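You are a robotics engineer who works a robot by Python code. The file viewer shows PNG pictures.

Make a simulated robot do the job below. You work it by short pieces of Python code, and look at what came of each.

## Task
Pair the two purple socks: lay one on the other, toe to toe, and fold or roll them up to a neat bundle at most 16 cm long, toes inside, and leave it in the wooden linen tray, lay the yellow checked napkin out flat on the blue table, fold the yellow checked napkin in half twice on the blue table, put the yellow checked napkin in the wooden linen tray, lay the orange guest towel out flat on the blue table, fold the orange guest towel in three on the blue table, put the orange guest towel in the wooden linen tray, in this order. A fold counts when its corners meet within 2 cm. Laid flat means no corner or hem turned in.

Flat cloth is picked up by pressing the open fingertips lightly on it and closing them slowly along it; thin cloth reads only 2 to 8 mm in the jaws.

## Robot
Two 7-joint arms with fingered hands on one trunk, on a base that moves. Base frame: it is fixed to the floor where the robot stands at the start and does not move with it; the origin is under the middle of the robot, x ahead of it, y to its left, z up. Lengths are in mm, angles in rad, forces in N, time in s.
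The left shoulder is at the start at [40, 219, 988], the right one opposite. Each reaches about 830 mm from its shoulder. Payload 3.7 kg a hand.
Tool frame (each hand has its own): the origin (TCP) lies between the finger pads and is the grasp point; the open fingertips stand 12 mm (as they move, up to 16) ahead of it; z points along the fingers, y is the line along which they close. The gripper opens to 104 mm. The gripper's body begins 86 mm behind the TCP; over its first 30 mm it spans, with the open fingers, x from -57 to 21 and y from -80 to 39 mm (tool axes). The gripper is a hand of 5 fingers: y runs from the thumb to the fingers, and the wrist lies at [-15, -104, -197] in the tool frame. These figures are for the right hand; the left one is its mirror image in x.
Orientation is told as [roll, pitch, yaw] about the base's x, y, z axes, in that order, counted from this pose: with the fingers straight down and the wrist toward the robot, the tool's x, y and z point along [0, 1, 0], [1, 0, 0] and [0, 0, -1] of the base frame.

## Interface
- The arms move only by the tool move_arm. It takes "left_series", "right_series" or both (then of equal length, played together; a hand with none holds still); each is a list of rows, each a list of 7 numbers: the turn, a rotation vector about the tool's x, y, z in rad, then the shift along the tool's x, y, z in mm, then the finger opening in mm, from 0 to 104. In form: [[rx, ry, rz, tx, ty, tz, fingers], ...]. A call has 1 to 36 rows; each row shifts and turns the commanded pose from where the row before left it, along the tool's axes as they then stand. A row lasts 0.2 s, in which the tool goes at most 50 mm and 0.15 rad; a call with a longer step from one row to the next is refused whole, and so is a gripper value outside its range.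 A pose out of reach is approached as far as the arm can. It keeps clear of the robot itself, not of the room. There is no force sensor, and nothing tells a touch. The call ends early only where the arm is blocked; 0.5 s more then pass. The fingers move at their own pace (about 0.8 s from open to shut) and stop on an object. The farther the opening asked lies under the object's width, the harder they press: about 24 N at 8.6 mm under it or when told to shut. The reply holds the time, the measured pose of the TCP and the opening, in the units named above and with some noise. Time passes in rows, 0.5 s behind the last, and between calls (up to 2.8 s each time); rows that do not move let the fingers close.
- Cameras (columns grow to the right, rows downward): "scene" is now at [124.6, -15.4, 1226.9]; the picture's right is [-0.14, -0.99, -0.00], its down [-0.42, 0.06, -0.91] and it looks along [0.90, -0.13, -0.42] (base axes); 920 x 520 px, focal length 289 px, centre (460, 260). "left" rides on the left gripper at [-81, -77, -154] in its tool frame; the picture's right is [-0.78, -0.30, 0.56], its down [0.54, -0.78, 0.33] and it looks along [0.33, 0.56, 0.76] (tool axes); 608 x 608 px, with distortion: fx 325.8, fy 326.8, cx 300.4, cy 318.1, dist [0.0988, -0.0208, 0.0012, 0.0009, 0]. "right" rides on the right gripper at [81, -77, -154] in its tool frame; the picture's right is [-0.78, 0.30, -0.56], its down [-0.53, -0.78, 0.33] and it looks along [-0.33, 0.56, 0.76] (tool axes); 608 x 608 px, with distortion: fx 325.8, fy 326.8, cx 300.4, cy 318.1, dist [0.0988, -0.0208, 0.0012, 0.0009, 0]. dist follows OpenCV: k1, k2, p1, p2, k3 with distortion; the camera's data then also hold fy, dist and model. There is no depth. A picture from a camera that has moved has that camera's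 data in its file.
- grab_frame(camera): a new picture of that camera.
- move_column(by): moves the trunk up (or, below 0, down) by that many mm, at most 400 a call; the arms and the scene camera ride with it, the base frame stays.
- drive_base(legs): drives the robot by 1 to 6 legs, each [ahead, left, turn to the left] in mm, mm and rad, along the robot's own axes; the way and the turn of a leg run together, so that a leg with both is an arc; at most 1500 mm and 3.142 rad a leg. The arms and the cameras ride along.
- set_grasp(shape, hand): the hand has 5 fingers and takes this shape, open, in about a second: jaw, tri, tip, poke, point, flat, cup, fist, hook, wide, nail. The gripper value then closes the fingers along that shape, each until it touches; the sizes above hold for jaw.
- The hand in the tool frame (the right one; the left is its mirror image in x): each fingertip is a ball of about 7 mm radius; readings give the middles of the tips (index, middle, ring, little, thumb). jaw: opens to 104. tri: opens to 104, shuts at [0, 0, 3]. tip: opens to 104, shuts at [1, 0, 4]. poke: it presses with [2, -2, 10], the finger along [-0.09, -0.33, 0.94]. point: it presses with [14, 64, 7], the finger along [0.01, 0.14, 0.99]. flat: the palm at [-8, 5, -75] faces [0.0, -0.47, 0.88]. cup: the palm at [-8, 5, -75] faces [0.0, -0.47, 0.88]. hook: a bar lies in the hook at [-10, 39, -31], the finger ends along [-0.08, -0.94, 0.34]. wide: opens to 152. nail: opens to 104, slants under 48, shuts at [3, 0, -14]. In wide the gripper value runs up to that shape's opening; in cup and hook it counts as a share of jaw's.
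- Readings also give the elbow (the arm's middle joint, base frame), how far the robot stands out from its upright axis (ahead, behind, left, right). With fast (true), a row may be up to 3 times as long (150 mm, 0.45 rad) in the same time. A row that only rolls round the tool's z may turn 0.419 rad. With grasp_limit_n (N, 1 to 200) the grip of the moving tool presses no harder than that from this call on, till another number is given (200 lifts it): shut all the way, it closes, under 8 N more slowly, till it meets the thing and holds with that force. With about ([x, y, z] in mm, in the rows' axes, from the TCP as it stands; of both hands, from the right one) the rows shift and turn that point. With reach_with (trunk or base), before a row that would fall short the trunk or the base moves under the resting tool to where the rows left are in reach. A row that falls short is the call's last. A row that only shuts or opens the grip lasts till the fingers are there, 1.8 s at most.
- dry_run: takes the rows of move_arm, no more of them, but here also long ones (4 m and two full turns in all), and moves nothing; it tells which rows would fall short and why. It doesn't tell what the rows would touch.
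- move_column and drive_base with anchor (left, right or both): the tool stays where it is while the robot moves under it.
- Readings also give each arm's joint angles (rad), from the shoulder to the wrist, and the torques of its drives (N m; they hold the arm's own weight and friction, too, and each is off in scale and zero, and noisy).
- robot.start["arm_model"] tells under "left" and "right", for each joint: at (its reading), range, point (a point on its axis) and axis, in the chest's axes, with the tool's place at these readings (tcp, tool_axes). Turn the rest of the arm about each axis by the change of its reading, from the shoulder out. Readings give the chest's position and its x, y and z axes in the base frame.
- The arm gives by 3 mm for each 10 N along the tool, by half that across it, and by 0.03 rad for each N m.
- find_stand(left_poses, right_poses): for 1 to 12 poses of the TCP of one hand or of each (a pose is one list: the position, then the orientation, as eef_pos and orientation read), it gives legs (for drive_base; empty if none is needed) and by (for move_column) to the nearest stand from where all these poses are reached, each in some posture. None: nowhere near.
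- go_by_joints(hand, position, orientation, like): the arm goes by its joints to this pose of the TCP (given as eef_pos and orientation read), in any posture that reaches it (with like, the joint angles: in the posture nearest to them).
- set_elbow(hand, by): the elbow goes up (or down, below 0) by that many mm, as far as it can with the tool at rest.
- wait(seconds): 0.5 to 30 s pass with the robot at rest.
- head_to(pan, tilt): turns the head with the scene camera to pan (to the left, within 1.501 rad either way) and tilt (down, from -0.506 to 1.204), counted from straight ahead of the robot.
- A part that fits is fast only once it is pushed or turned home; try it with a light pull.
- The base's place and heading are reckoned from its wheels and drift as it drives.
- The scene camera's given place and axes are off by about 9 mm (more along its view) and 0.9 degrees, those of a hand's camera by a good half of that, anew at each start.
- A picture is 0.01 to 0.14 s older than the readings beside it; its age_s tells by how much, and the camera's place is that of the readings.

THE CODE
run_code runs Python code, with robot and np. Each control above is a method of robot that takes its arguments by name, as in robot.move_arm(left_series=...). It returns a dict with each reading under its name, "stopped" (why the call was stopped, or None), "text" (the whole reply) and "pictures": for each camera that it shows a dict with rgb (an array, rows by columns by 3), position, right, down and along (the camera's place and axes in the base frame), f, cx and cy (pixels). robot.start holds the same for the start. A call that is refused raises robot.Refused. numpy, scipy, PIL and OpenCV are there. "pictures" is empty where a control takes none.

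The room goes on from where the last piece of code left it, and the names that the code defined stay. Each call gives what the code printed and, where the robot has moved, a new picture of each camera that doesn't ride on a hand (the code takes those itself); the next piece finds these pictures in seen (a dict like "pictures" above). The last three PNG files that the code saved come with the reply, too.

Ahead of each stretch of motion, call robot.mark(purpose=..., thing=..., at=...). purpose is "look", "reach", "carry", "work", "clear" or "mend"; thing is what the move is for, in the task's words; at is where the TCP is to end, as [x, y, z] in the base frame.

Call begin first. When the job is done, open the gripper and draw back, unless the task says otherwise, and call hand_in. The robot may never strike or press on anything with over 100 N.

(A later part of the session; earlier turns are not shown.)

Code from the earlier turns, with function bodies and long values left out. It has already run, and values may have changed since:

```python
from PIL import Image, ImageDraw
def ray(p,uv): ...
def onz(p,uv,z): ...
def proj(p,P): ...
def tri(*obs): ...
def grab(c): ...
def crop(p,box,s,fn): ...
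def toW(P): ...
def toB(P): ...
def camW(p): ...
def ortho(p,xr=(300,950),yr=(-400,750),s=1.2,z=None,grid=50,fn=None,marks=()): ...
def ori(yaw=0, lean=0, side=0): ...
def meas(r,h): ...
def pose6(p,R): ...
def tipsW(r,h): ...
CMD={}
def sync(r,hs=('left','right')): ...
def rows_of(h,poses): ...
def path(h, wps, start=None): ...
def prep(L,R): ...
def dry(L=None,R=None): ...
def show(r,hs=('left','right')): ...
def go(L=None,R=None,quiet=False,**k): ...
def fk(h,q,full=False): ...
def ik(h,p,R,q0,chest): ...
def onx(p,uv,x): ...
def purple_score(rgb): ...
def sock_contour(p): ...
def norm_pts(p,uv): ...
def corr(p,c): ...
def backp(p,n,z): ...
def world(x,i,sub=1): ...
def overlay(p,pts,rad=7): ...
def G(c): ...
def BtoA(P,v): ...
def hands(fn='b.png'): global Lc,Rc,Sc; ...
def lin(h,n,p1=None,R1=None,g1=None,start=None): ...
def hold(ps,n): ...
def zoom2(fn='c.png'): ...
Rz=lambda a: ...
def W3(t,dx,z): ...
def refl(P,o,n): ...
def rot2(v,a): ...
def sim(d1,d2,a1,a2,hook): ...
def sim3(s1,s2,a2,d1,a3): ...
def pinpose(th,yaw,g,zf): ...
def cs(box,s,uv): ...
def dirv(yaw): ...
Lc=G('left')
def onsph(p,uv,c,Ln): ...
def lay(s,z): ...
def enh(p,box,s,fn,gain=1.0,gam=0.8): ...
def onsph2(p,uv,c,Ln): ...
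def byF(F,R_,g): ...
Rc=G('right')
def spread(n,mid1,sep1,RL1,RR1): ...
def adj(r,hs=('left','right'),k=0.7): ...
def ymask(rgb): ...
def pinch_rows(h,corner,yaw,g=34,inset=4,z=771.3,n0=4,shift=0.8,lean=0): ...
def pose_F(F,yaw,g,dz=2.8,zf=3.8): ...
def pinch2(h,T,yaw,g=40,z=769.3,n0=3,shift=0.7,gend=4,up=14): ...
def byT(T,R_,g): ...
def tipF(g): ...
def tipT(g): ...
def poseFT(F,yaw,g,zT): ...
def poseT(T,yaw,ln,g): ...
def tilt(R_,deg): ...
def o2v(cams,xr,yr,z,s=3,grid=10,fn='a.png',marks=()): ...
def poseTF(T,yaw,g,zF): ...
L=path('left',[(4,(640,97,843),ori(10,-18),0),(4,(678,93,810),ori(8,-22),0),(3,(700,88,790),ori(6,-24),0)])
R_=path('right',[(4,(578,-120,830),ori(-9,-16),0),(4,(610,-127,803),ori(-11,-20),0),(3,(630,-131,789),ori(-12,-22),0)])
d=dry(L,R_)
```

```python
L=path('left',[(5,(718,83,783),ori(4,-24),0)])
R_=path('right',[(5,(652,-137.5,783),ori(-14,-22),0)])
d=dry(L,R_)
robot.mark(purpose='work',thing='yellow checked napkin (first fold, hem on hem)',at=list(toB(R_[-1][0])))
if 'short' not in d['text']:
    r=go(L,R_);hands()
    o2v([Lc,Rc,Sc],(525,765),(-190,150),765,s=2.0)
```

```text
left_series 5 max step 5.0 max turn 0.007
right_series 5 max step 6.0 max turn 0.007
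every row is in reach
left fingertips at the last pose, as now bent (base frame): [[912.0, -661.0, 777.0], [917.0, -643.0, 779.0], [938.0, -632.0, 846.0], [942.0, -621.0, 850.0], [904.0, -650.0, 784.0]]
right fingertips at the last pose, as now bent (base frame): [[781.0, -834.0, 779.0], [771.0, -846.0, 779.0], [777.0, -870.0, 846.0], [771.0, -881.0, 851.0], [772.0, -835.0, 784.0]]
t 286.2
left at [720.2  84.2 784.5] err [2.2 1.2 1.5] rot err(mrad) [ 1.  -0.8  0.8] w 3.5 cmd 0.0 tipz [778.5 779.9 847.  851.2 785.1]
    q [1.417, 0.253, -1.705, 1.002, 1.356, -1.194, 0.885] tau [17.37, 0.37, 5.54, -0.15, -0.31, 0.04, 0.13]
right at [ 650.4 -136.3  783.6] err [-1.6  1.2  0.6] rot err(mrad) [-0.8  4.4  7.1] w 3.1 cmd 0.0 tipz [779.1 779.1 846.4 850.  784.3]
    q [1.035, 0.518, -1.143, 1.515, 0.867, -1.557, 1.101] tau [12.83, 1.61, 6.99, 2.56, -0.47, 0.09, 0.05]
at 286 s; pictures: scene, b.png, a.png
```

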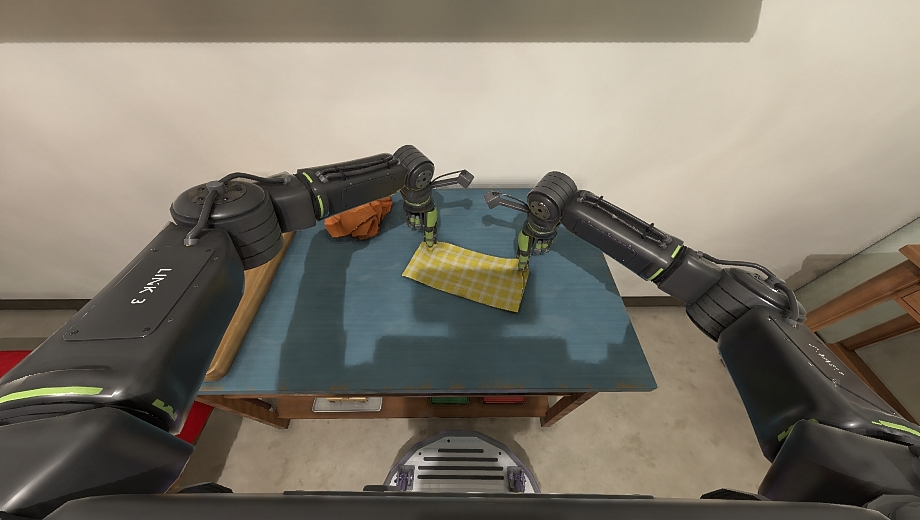

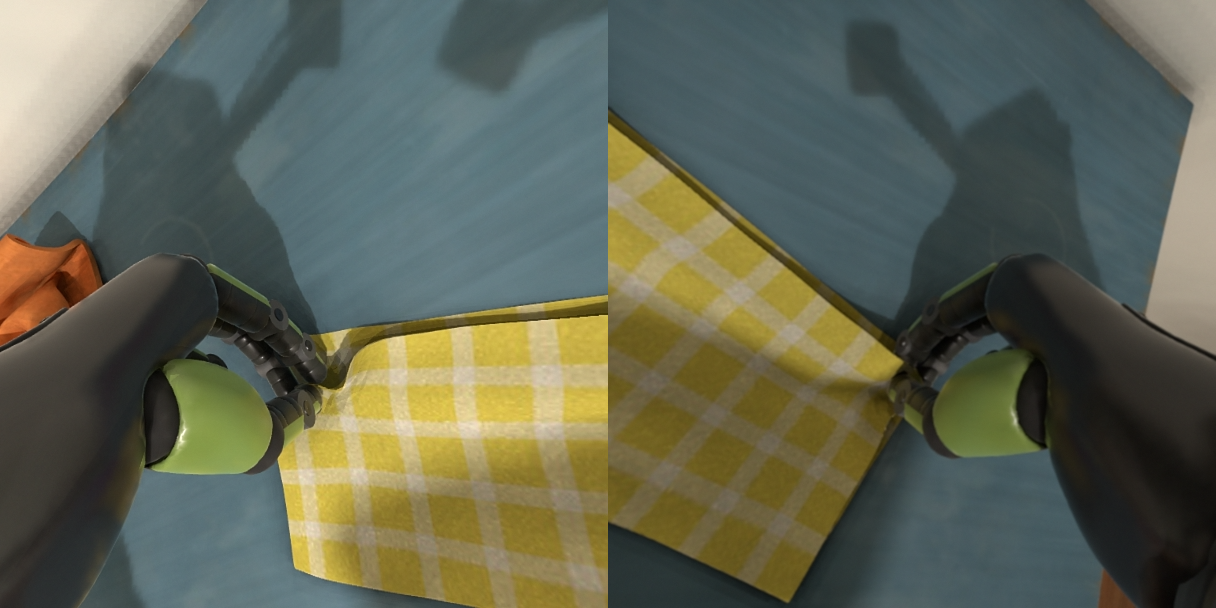

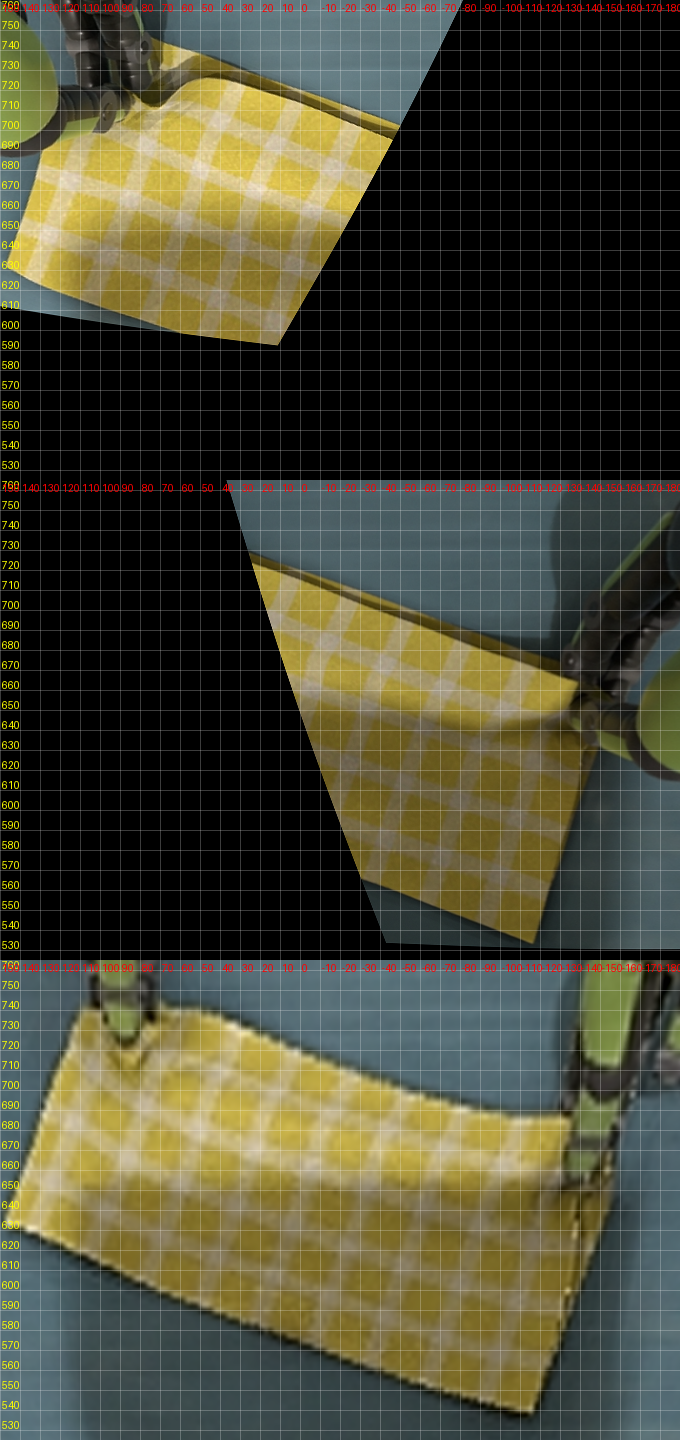

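```python
adj(r)
e1=dirv(-19);e2=dirv(71)
pl=CMD['left'][0];pr=CMD['right'][0]
L=path('left',[(2,pl+3*e1-3*e2+[0,0,-1],None,0)]);R_=path('right',[(2,pr+3*e1-5*e2+[0,0,-1],None,0)])
L+=path('left',[(3,pl+14*e1+[0,0,2],None,22),(3,pl+24*e1+4*e2+[0,0,25],ori(0,-14),34),(8,(690,150,860),ori(-55),56)],start=L[-1])
R_+=path('right',[(3,pr+14*e1-5*e2+[0,0,2],None,22),(3,pr+24*e1-9*e2+[0,0,25],ori(-10,-12),34),(8,(690,-190,860),ori(42),56)],start=R_[-1])
d=dry(L,R_)
robot.mark(purpose='clear',thing='yellow checked napkin (first fold)',at=list(toB(R_[-1][0])))
if 'short' not in d['text']:
    r=go(L,R_);hands()
    o2v([Lc,Rc,Sc],(525,765),(-190,160),764,s=2.0)
```

```text
left_series 16 max step 16.8 max turn 0.124
right_series 16 max step 9.9 max turn 0.116
every row is in reach
left fingertips at the last pose, as now bent (base frame): [[897.0, -587.0, 856.0], [914.0, -583.0, 858.0], [927.0, -566.0, 926.0], [938.0, -562.0, 930.0], [901.0, -574.0, 858.0]]
right fingertips at the last pose, as now bent (base frame): [[795.0, -892.0, 857.0], [799.0, -907.0, 857.0], [798.0, -926.0, 926.0], [802.0, -937.0, 930.0], [789.0, -901.0, 859.0]]
t 290.2
left at [690.1 149.7 860.7] err [ 0.1 -0.3  0.7] rot err(mrad) [-2.2 -0.3 -2.1] w 55.0 cmd 56.0 tipz [856.9 856.8 915.3 922.6 857.4]
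    q [1.417, 0.766, -1.564, 1.503, 1.646, -0.834, -0.302] tau [15.12, 0.45, 7.1, 0.87, -0.03, 0.54, 0.18]
right at [ 689.2 -192.1  859.5] err [-0.8 -2.1 -0.5] rot err(mrad) [-2.3 -3.4  1. ] w 55.4 cmd 56.0 tipz [854.7 855.2 915.3 921.6 856.7]
    q [1.072, 0.824, -1.065, 1.6, 1.278, -1.051, -0.07] tau [12.18, 2.73, 7.83, 2.25, 0.02, 0.58, 0.09]
at 290 s; pictures: scene, b.png, a.png
```

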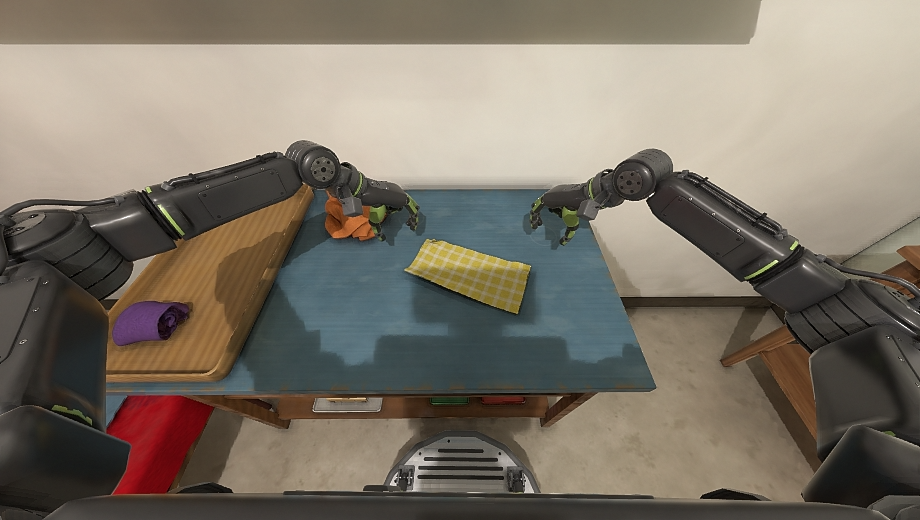

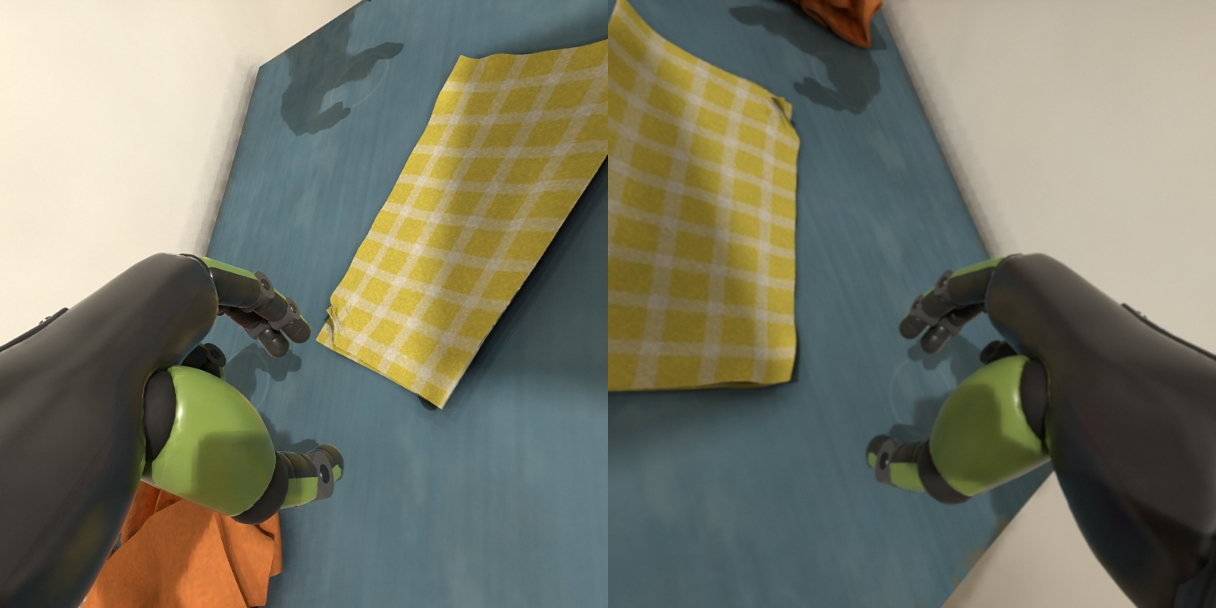

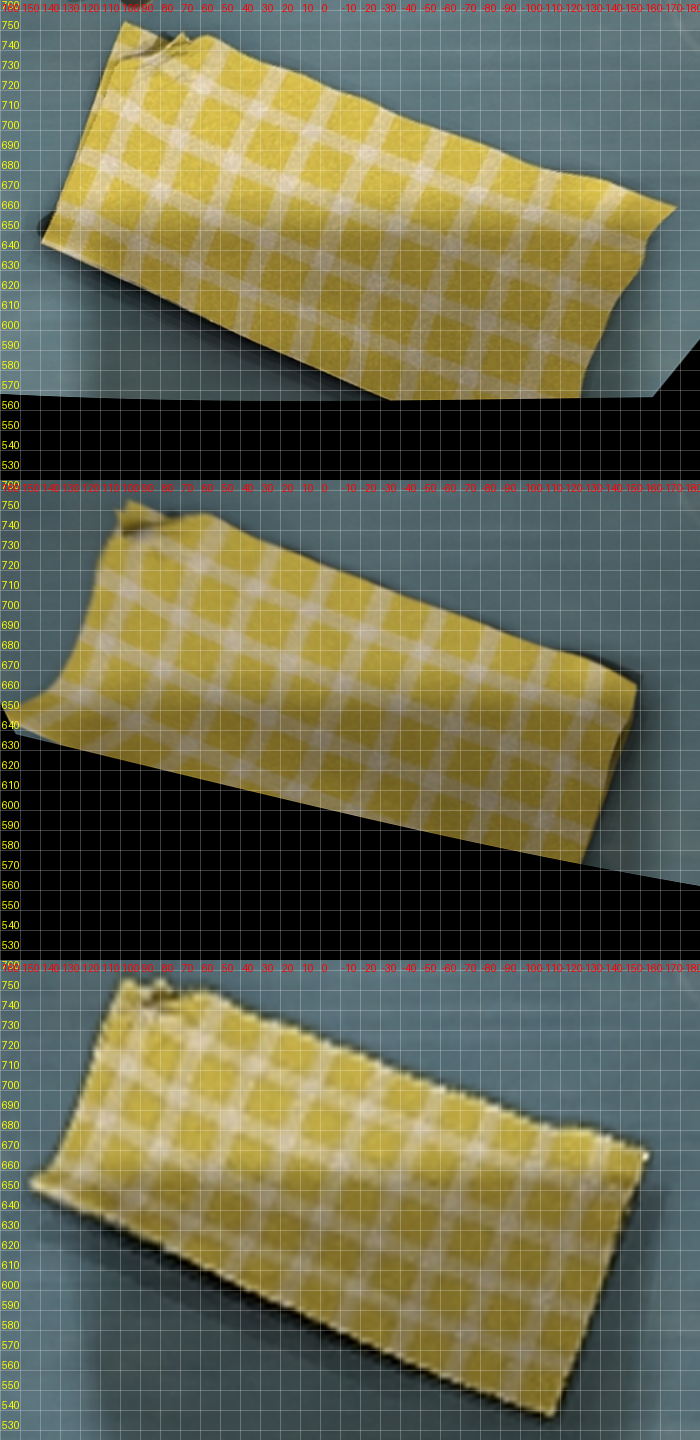

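```python
bL=(300,280,380,380);bR=(130,70,210,170)
A=Image.fromarray(Lc['rgb']).crop(bL).resize((720,900),Image.BICUBIC);B=Image.fromarray(Rc['rgb']).crop(bR).resize((720,900),Image.BICUBIC)
B=np.clip(np.array(B)*1.4,0,255).astype(np.uint8)
Image.fromarray(np.hstack([np.array(A),B])).save('a.png')
```

```text
at 290 s; pictures: a.png
```

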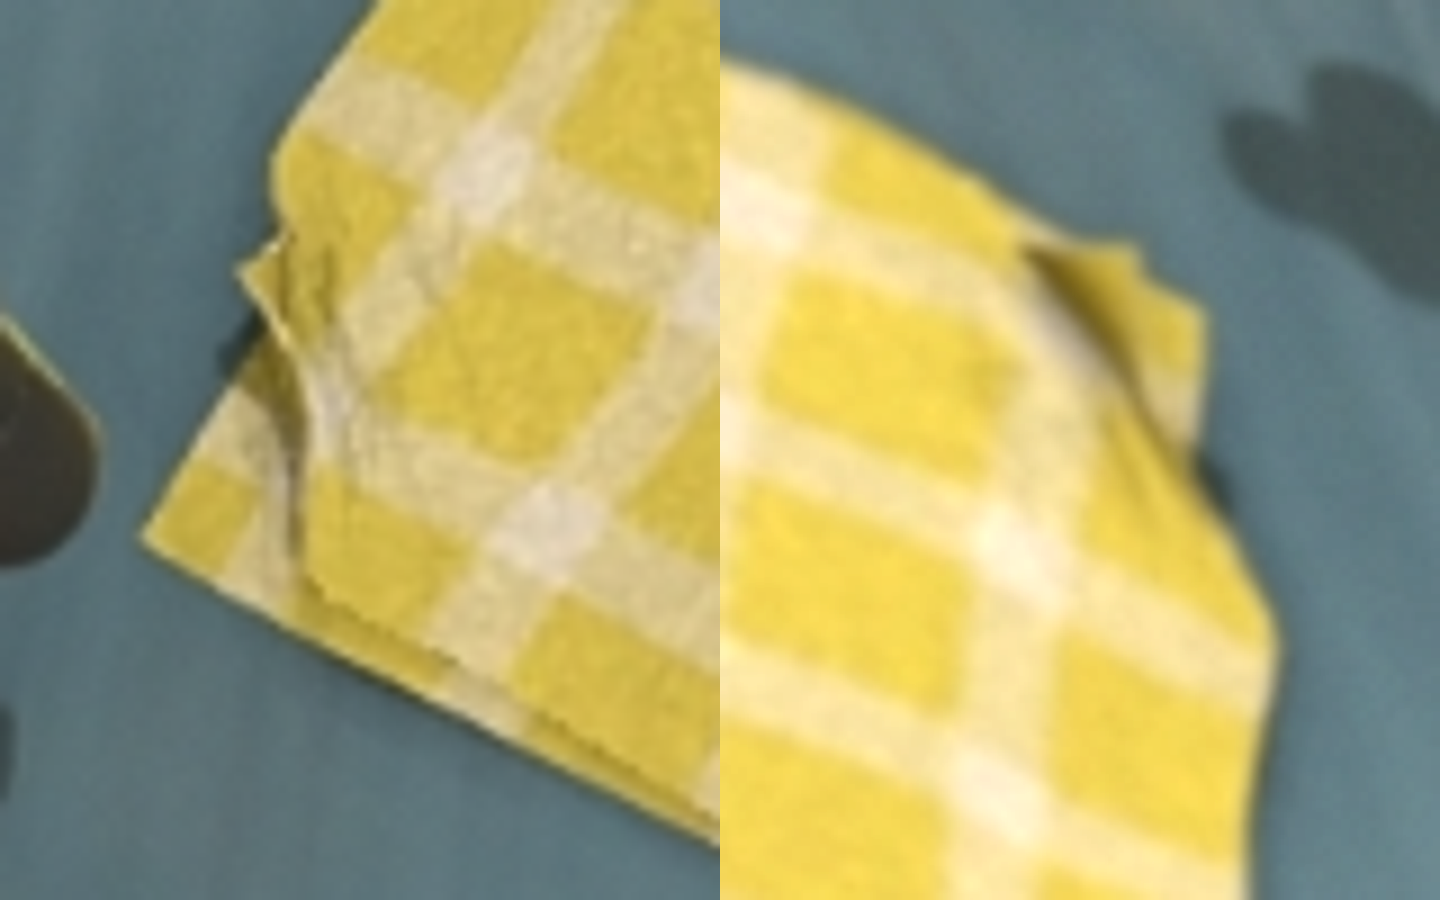

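```python
TL=tri((Lc,(326.4,310)),(Rc,(163.3,97.2)));BL=tri((Lc,(315.6,340)),(Rc,(184,105)))
print(TL,BL,np.linalg.norm(TL[0]-BL[0]))
print('TR',tri((Lc,(461,55)),(Rc,(183,381))))
print('fold L',tri((Lc,(442,408)),(Sc,(404.5,270.5))),'fold R',onz(Sc,(518.5,313.5),763))
print(robot.start['arm_model']['left'].keys() if isinstance(robot.start['arm_model']['left'],dict) else robot.start['arm_model']['left'])
print(robot.start['arm_model']['left'])
```

```text
(array([729.1,  77.8, 784.9]), [4.4, 4.4]) (array([756.5,  97.5, 761.1]), [0.8, 0.8]) 41.31727501606396
TR (array([ 657.9, -160.4,  776.5]), [1.2, 1.2])
fold L (array([640.3, 139.9, 776.6]), [0.2, 0.2]) fold R [ 537.3 -119.6  763. ]
dict_keys(['at', 'range', 'point', 'axis', 'slides', 'tcp', 'tool_axes'])
{'at': [1.81549, 0.51208, -0.98122, 1.81898, 1.2987, -2.01097, 1.14232], 'range': [[-1.15192, 2.96706], [-0.40143, 2.56563], [-2.56563, 2.56563], [0.03491, 2.51327], [-2.86234, 2.86234], [-2.00713, 2.00713], [-3.00197, 3.00197]], 'point': [[38.5, 151.2, 0.6], [38.5, 219.7, 0.5], [119.0, 266.3, 20.7], [311.9, 360.7, 80.6], [333.7, 289.6, 141.0], [342.4, 125.8, 254.0], [375.6, 125.8, 210.1]], 'axis': [[0.0, -1.0, 0.0005], [-0.2437, 0.0005, 0.9698], [-0.8454, -0.4901, -0.2122], [0.4668, -0.4851, -0.7394], [-0.0439, 0.8224, -0.5673], [-0.7253, -0.4167, -0.548], [-0.6029, 0.0001, 0.7978]], 'slides': [False, False, False, False, False, False, False], 'tcp': [447.1, 110.8, 56.9], 'tool_axes': [[-0.0009, 1.0, -0.0009], [1.0, 0.0009, 0.0013], [0.0013, -0.0009, -1.0]]}
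at 290 s; pictures: none, as the robot has not moved
```

```python
adj(r)
def poseTh(h,T,yaw,ln,g):
    R_=ori(yaw,ln);t=tipT(g)*([-1,1,1] if h=='left' else [1,1,1]);return np.array(T,float)-R_@t,R_,g
L=path('left',[(5,)+poseTh('left',(708,86,800),-50,14,52),(2,)+poseTh('left',(718,84,779),-50,14,52),(3,)+poseTh('left',(738,86,774),-50,14,52),(3,)+poseTh('left',(747,88,770.8),-50,14,52)])
L=hold(L,4)
L+=path('left',[(3,)+poseTh('left',(746,90,800),-54,12,52),(6,(660,85,830),ori(-90,0),52)],start=L[-1])
d=dry(L=L)
robot.mark(purpose='work',thing='yellow checked napkin (smooth the raised corner)',at=list(toB(L[12][0])))
if 'short' not in d['text']:
    r=go(L=L);hands()
    o2v([Lc,Rc,Sc],(525,785),(-190,160),764,s=1.8)
    enh(Rc,(130,70,210,170),8,'c.png',gain=1.4)
```

```text
left_series 26 max step 27.3 max turn 0.110
every row is in reach
left fingertips at the last pose, as now bent (base frame): [[834.0, -660.0, 826.0], [850.0, -664.0, 825.0], [880.0, -631.0, 884.0], [891.0, -634.0, 891.0], [866.0, -595.0, 826.0]]
t 295.8
left at [659.3  85.2 828.7] err [-0.7  0.2 -1.3] rot err(mrad) [ 1.  -3.   0.8] w 52.0 cmd 52.0 tipz [824.5 825.4 883.4 890.8 825.4]
    q [1.304, 0.559, -1.452, 1.3, 1.888, -1.08, -0.993] tau [16.82, 0.79, 6.72, 1.13, 0.47, 0.23, 0.04]
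at 296 s; pictures: scene, b.png, a.png, c.png
```

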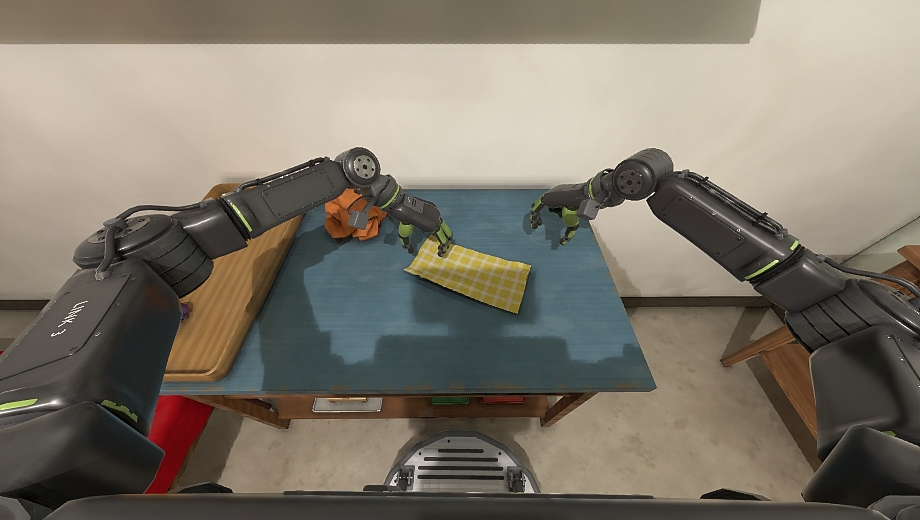

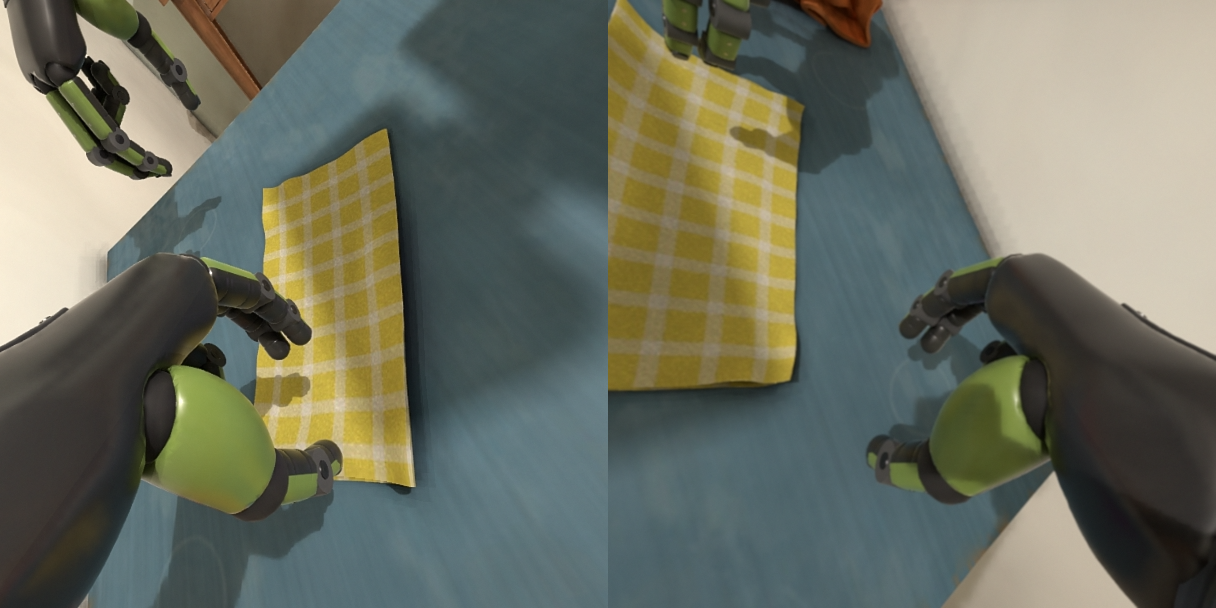

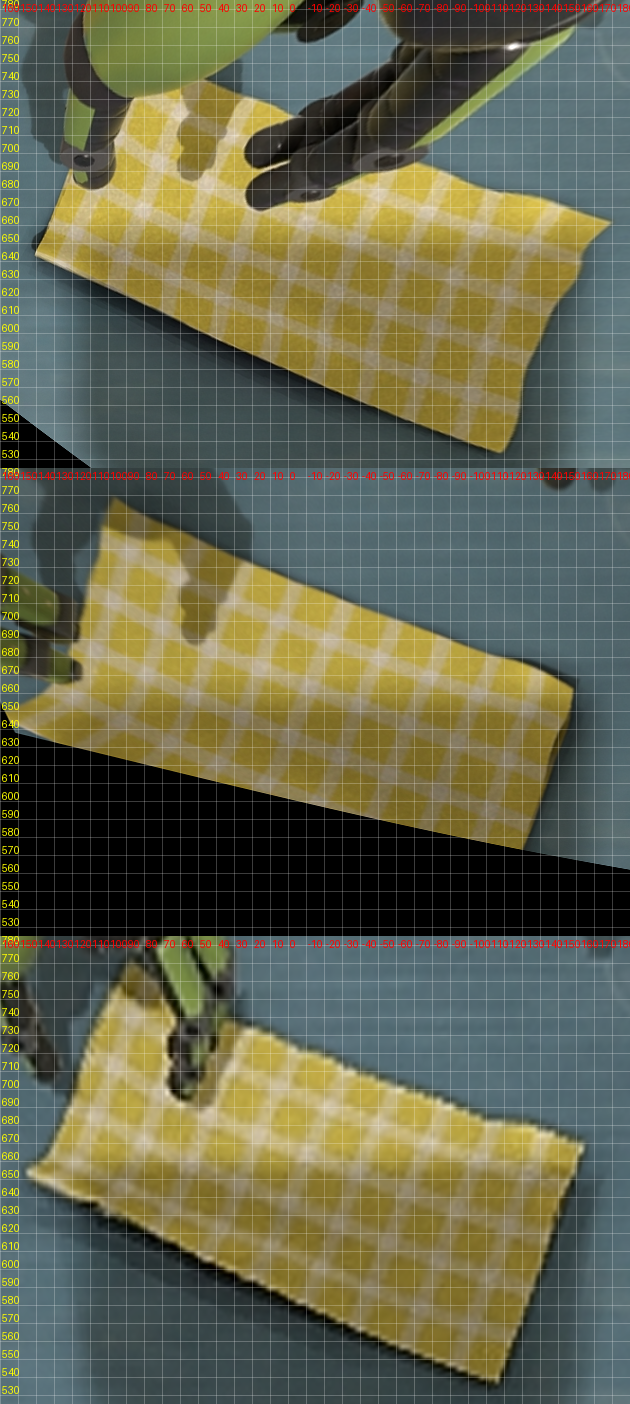

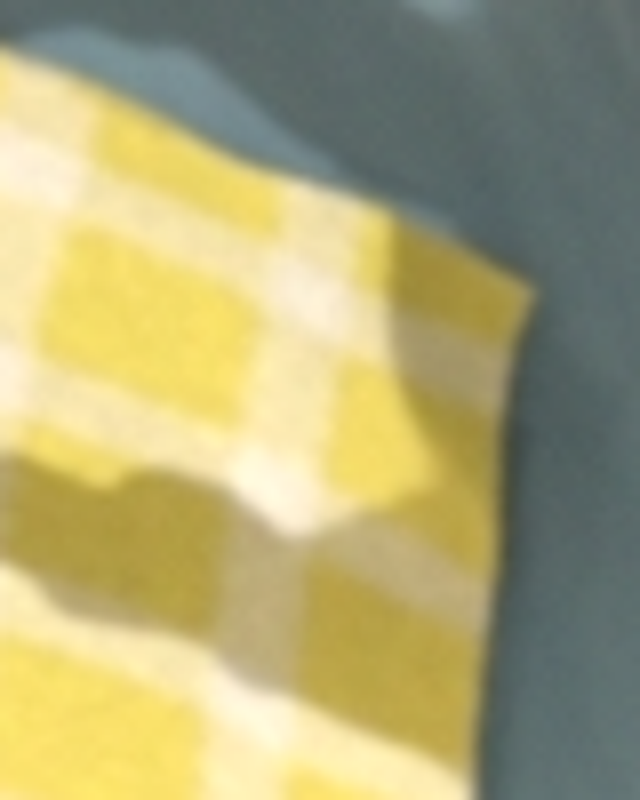

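```python
adj(r)
cN=np.array([599.7,6.7,0]);cF=np.array([691,-26.4,0])
def poseC(h,C,yaw,g,zT,zF):
    a=tipF(g);b=tipT(g)
    ln=np.degrees(np.arcsin(np.clip((zF-zT+(a[2]-b[2]))/(14+g),-.6,.6)));R_=ori(yaw,ln)
    m=(a+b)/2*([-1,1,1] if h=='left' else [1,1,1])
    return np.array([C[0],C[1],(zT+zF)/2])-R_@m,R_,g
L=path('left',[(4,(615,35,815),ori(-104),52),(4,)+poseC('left',cN,-110,52,789,789)])
R_=path('right',[(4,(693,-95,830),ori(62),54),(4,)+poseC('right',cF,70,52,789,789)])
d=dry(L,R_)
robot.mark(purpose='reach',thing='yellow checked napkin (middle line, second fold)',at=list(toB(R_[-1][0])))
if 'short' not in d['text']:
    r=go(L,R_);hands()
    tl=tipsW(r,'left')[[0,1,4]];tr=tipsW(r,'right')[[0,1,4]];print(tl,tr)
    o2v([Lc,Rc,Sc],(525,785),(-190,160),764,s=1.8,marks=list(tl)+list(tr))
```

```text
left_series 8 max step 20.2 max turn 0.061
right_series 8 max step 29.6 max turn 0.087
every row is in reach
left fingertips at the last pose, as now bent (base frame): [[745.0, -705.0, 790.0], [757.0, -715.0, 790.0], [796.0, -695.0, 848.0], [805.0, -701.0, 855.0], [794.0, -658.0, 790.0]]
right fingertips at the last pose, as now bent (base frame): [[864.0, -713.0, 790.0], [878.0, -724.0, 790.0], [864.0, -767.0, 850.0], [872.0, -774.0, 856.0], [826.0, -773.0, 791.0]]
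t 297.9
left at [599.8   7.3 793.4] err [-0.3  0.8  0.6] rot err(mrad) [1.5 5.9 2.8] w 52.0 cmd 52.0 tipz [789.5 790.1 847.8 855.2 790. ]
    q [1.241, 0.384, -1.489, 1.307, 1.878, -1.134, -1.161] tau [15.64, 1.21, 6.65, 2.54, 0.49, 0.28, 0.13]
right at [690.4 -25.4 794. ] err [-1.1  1.2  1.2] rot err(mrad) [0.9 0.7 2.3] w 52.3 cmd 52.0 tipz [790.5 789.5 849.7 855.9 791.5]
    q [1.079, 0.382, -1.169, 1.243, 1.396, -1.026, -0.548] tau [14.17, -0.02, 7.34, 2.7, 0.45, 0.54, -0.01]
[[580.5 -20.8 789.5]
 [596.4 -26.8 790.1]
 [610.8  39.8 790. ]] [[693.1   8.7 790.5]
 [709.6   2.9 789.5]
 [678.8 -57.3 791.5]]
at 298 s; pictures: scene, b.png, a.png
```

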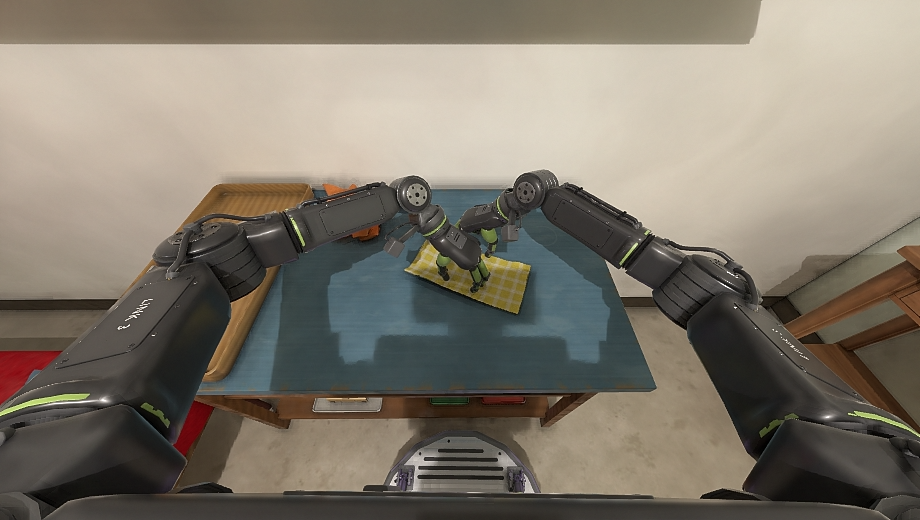

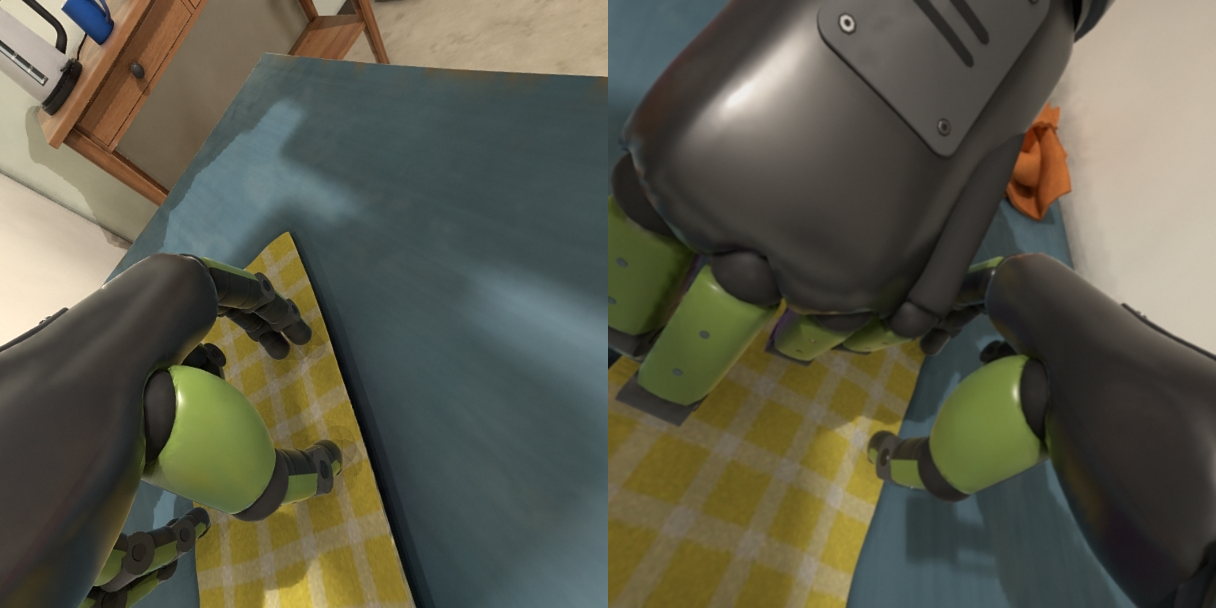

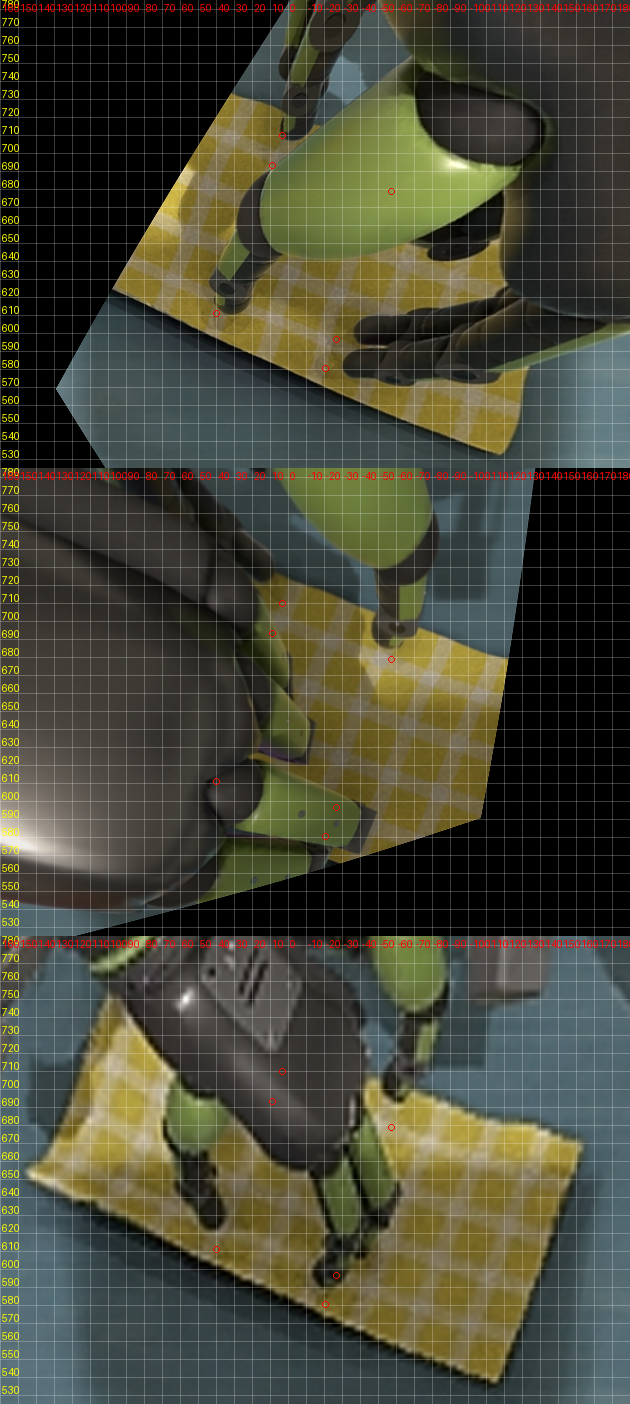

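```python
adj(r)
def press_close(h,C,yaw,g0,zT,zF0,zF1,g1=14,n=8):
    P=path(h,[(4,)+poseC(h,C,yaw,g0,zT,zF0)]);P=hold(P,1)
    for g in np.linspace(g0,g1,n+1)[1:]:
        P.append(poseC(h,C,yaw,g,zT,np.interp(g,[30,max(g0,31)],[zF1,zF0])))
    return P
L=press_close('left',cN,-110,52,770.0,770.2,771.2)
R_=press_close('right',cF,70,52,769.8,770.0,771.0)
d=dry(L,R_)
if 'short' not in d['text']:
    r=go(L,R_);hands()
    tl=tipsW(r,'left')[[0,1,4]];tr=tipsW(r,'right')[[0,1,4]];print(tl,tr)
    o2v([Lc,Rc,Sc],(525,785),(-190,160),764,s=1.8,marks=list(tl)+list(tr))
```

```text
left_series 13 max step 5.9 max turn 0.012
right_series 13 max step 6.1 max turn 0.012
every row is in reach
left fingertips at the last pose, as now bent (base frame): [[745.0, -706.0, 773.0], [757.0, -716.0, 773.0], [798.0, -693.0, 829.0], [807.0, -699.0, 836.0], [794.0, -659.0, 769.0]]
right fingertips at the last pose, as now bent (base frame): [[863.0, -715.0, 772.0], [877.0, -726.0, 772.0], [862.0, -770.0, 830.0], [870.0, -778.0, 836.0], [828.0, -773.0, 769.0]]
t 301.0
left at [599.2   7.1 774. ] err [-1.1  0.4 -0.4] rot err(mrad) [-0.2 -4.2 -2.9] w 15.4 cmd 14.0 tipz [770.6 771.7 829.3 835.5 770.8]
    q [1.18, 0.382, -1.456, 1.258, 1.902, -1.122, -1.253] tau [15.2, 0.46, 6.06, 2.81, 0.54, 0.15, 0.11]
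right at [692.8 -26.1 773. ] err [ 1.4  0.6 -1.2] rot err(mrad) [-8.3  4.1  1.3] w 15.2 cmd 14.0 tipz [769.9 771.  830.3 835.6 771.4]
    q [1.023, 0.387, -1.143, 1.215, 1.417, -0.963, -0.625] tau [14.05, 0.22, 6.29, 2.73, 0.37, 0.52, 0.04]
[[587.5  -4.2 770.6]
 [601.   -9.5 771.7]
 [604.3  19.2 770.8]] [[690.  -11.1 769.9]
 [705.5 -15.5 771. ]
 [688.5 -33.8 771.4]]
at 301 s; pictures: scene, b.png, a.png
```

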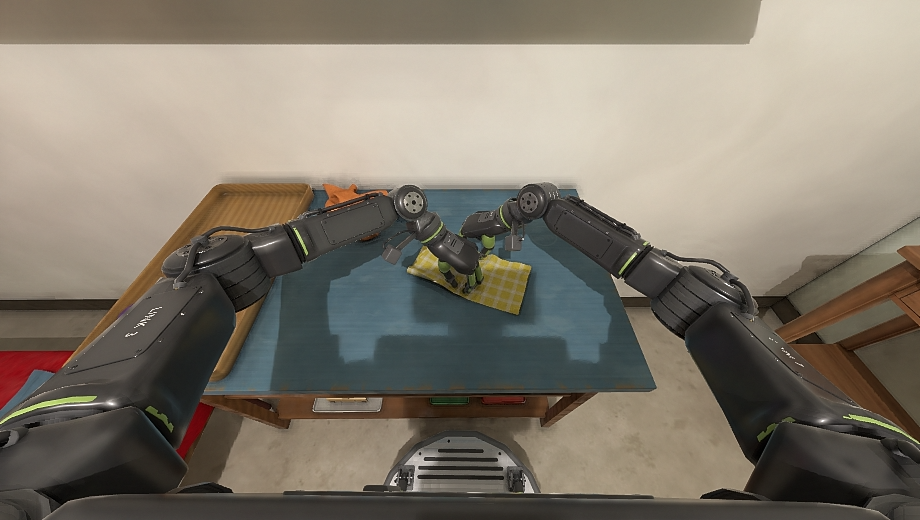

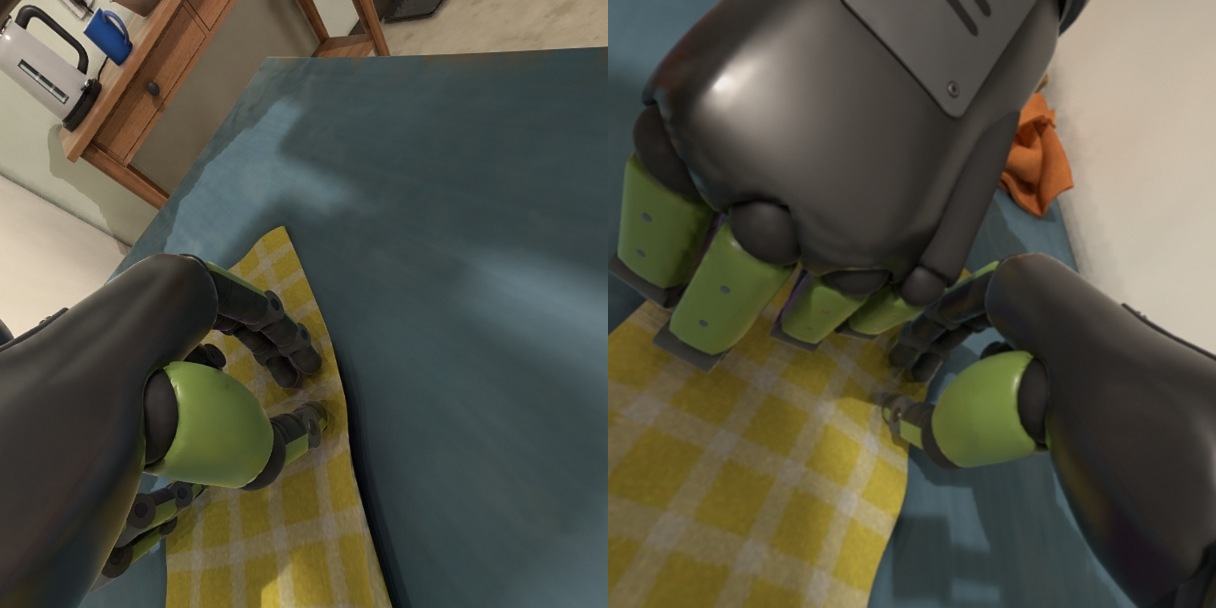

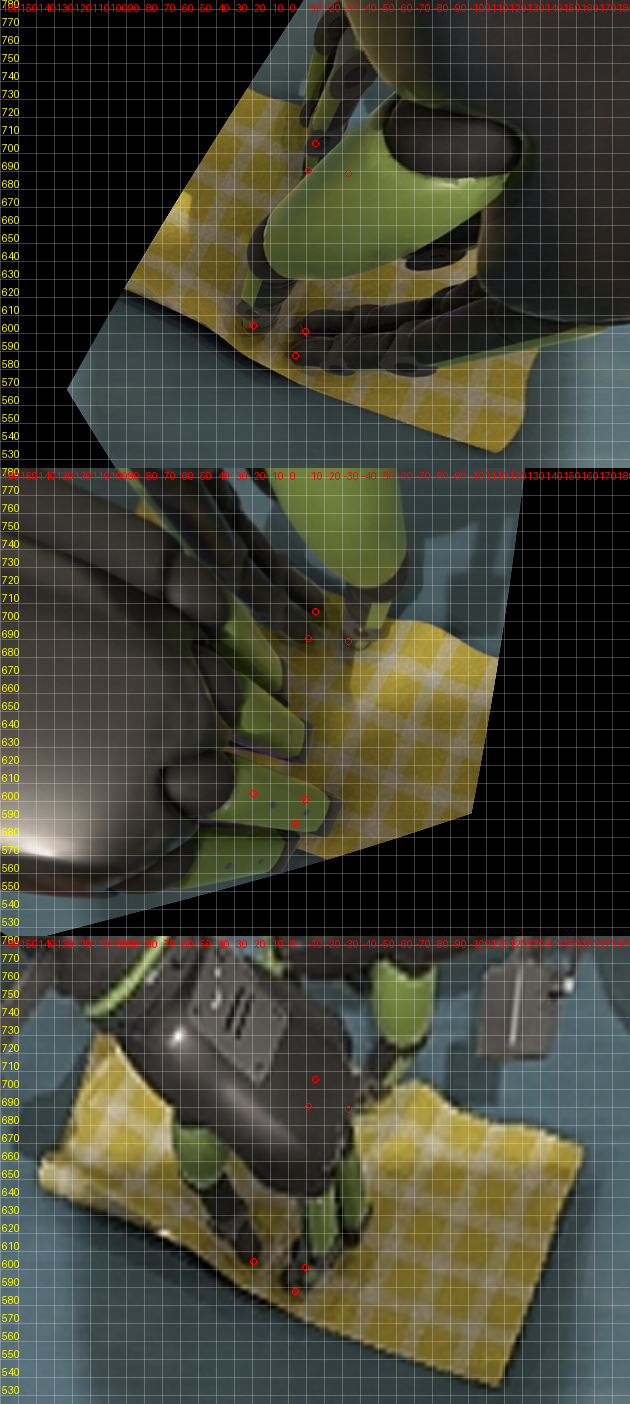

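```python
adj(r,k=0.5)
def seq(h,C,yaw):
    P=[poseC(h,C,yaw,14,776,777),poseC(h,C,yaw,36,783,783),poseC(h,C,yaw,62,784,784),poseC(h,C,yaw,88,782,782),poseC(h,C,yaw,96,777,776),poseC(h,C,yaw,96,772,770.5),poseC(h,C,yaw,96,768.6,767),poseC(h,C,yaw,96,768.6,767)]
    for g in np.arange(92,59,-4): P.append(poseC(h,C,yaw,g,768.6,np.interp(g,[60,85],[768.3,767])))
    return P
L=seq('left',cN+[1.5,-0.5,0],-110);R_=seq('right',cF+[-2,0,0],70)
d=dry(L,R_)
robot.mark(purpose='reach',thing='yellow checked napkin (middle line, second fold)',at=list(toB(R_[-1][0])))
if 'short' not in d['text']:
    r=go(L,R_);hands()
    tl=tipsW(r,'left')[[0,1,4]];tr=tipsW(r,'right')[[0,1,4]];print(tl,tr)
    o2v([Lc,Rc,Sc],(525,785),(-190,160),764,s=1.8,marks=list(tl)+list(tr))
```

```text
left_series 17 max step 6.5 max turn 0.037
right_series 17 max step 7.2 max turn 0.037
every row is in reach
left fingertips at the last pose, as now bent (base frame): [[759.0, -692.0, 769.0], [771.0, -703.0, 769.0], [797.0, -697.0, 829.0], [807.0, -703.0, 835.0], [783.0, -676.0, 771.0]]
right fingertips at the last pose, as now bent (base frame): [[850.0, -729.0, 768.0], [863.0, -740.0, 769.0], [862.0, -767.0, 828.0], [870.0, -774.0, 835.0], [838.0, -756.0, 770.0]]
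t 305.9
left at [601.6   6.2 773.1] err [-0.   0.2  0.8] rot err(mrad) [ 1.   3.9 -4.1] w 41.1 cmd 60 tipz [769.3 769.4 834.  839.3 771.4]
    q [1.223, 0.36, -1.511, 1.26, 1.88, -1.115, -1.199] tau [15.89, 0.39, 6.18, 1.89, 0.39, 0.18, 0.13]
right at [690.3 -26.1 772.4] err [0.8 0.4 0.1] rot err(mrad) [ 7.3 -1.6 -1.7] w 49.1 cmd 60 tipz [769.2 768.1 830.4 835.8 769.9]
    q [1.047, 0.37, -1.166, 1.215, 1.381, -1.005, -0.574] tau [13.94, -0.37, 6.11, 2.42, 0.28, 0.4, 0.07]
[[583.6 -18.2 769.3]
 [600.1 -24.7 769.4]
 [607.4  26.2 771.4]] [[693.8   8.5 769.2]
 [710.9   1.5 768.1]
 [681.3 -51.4 769.9]]
at 306 s; pictures: scene, b.png, a.png
```

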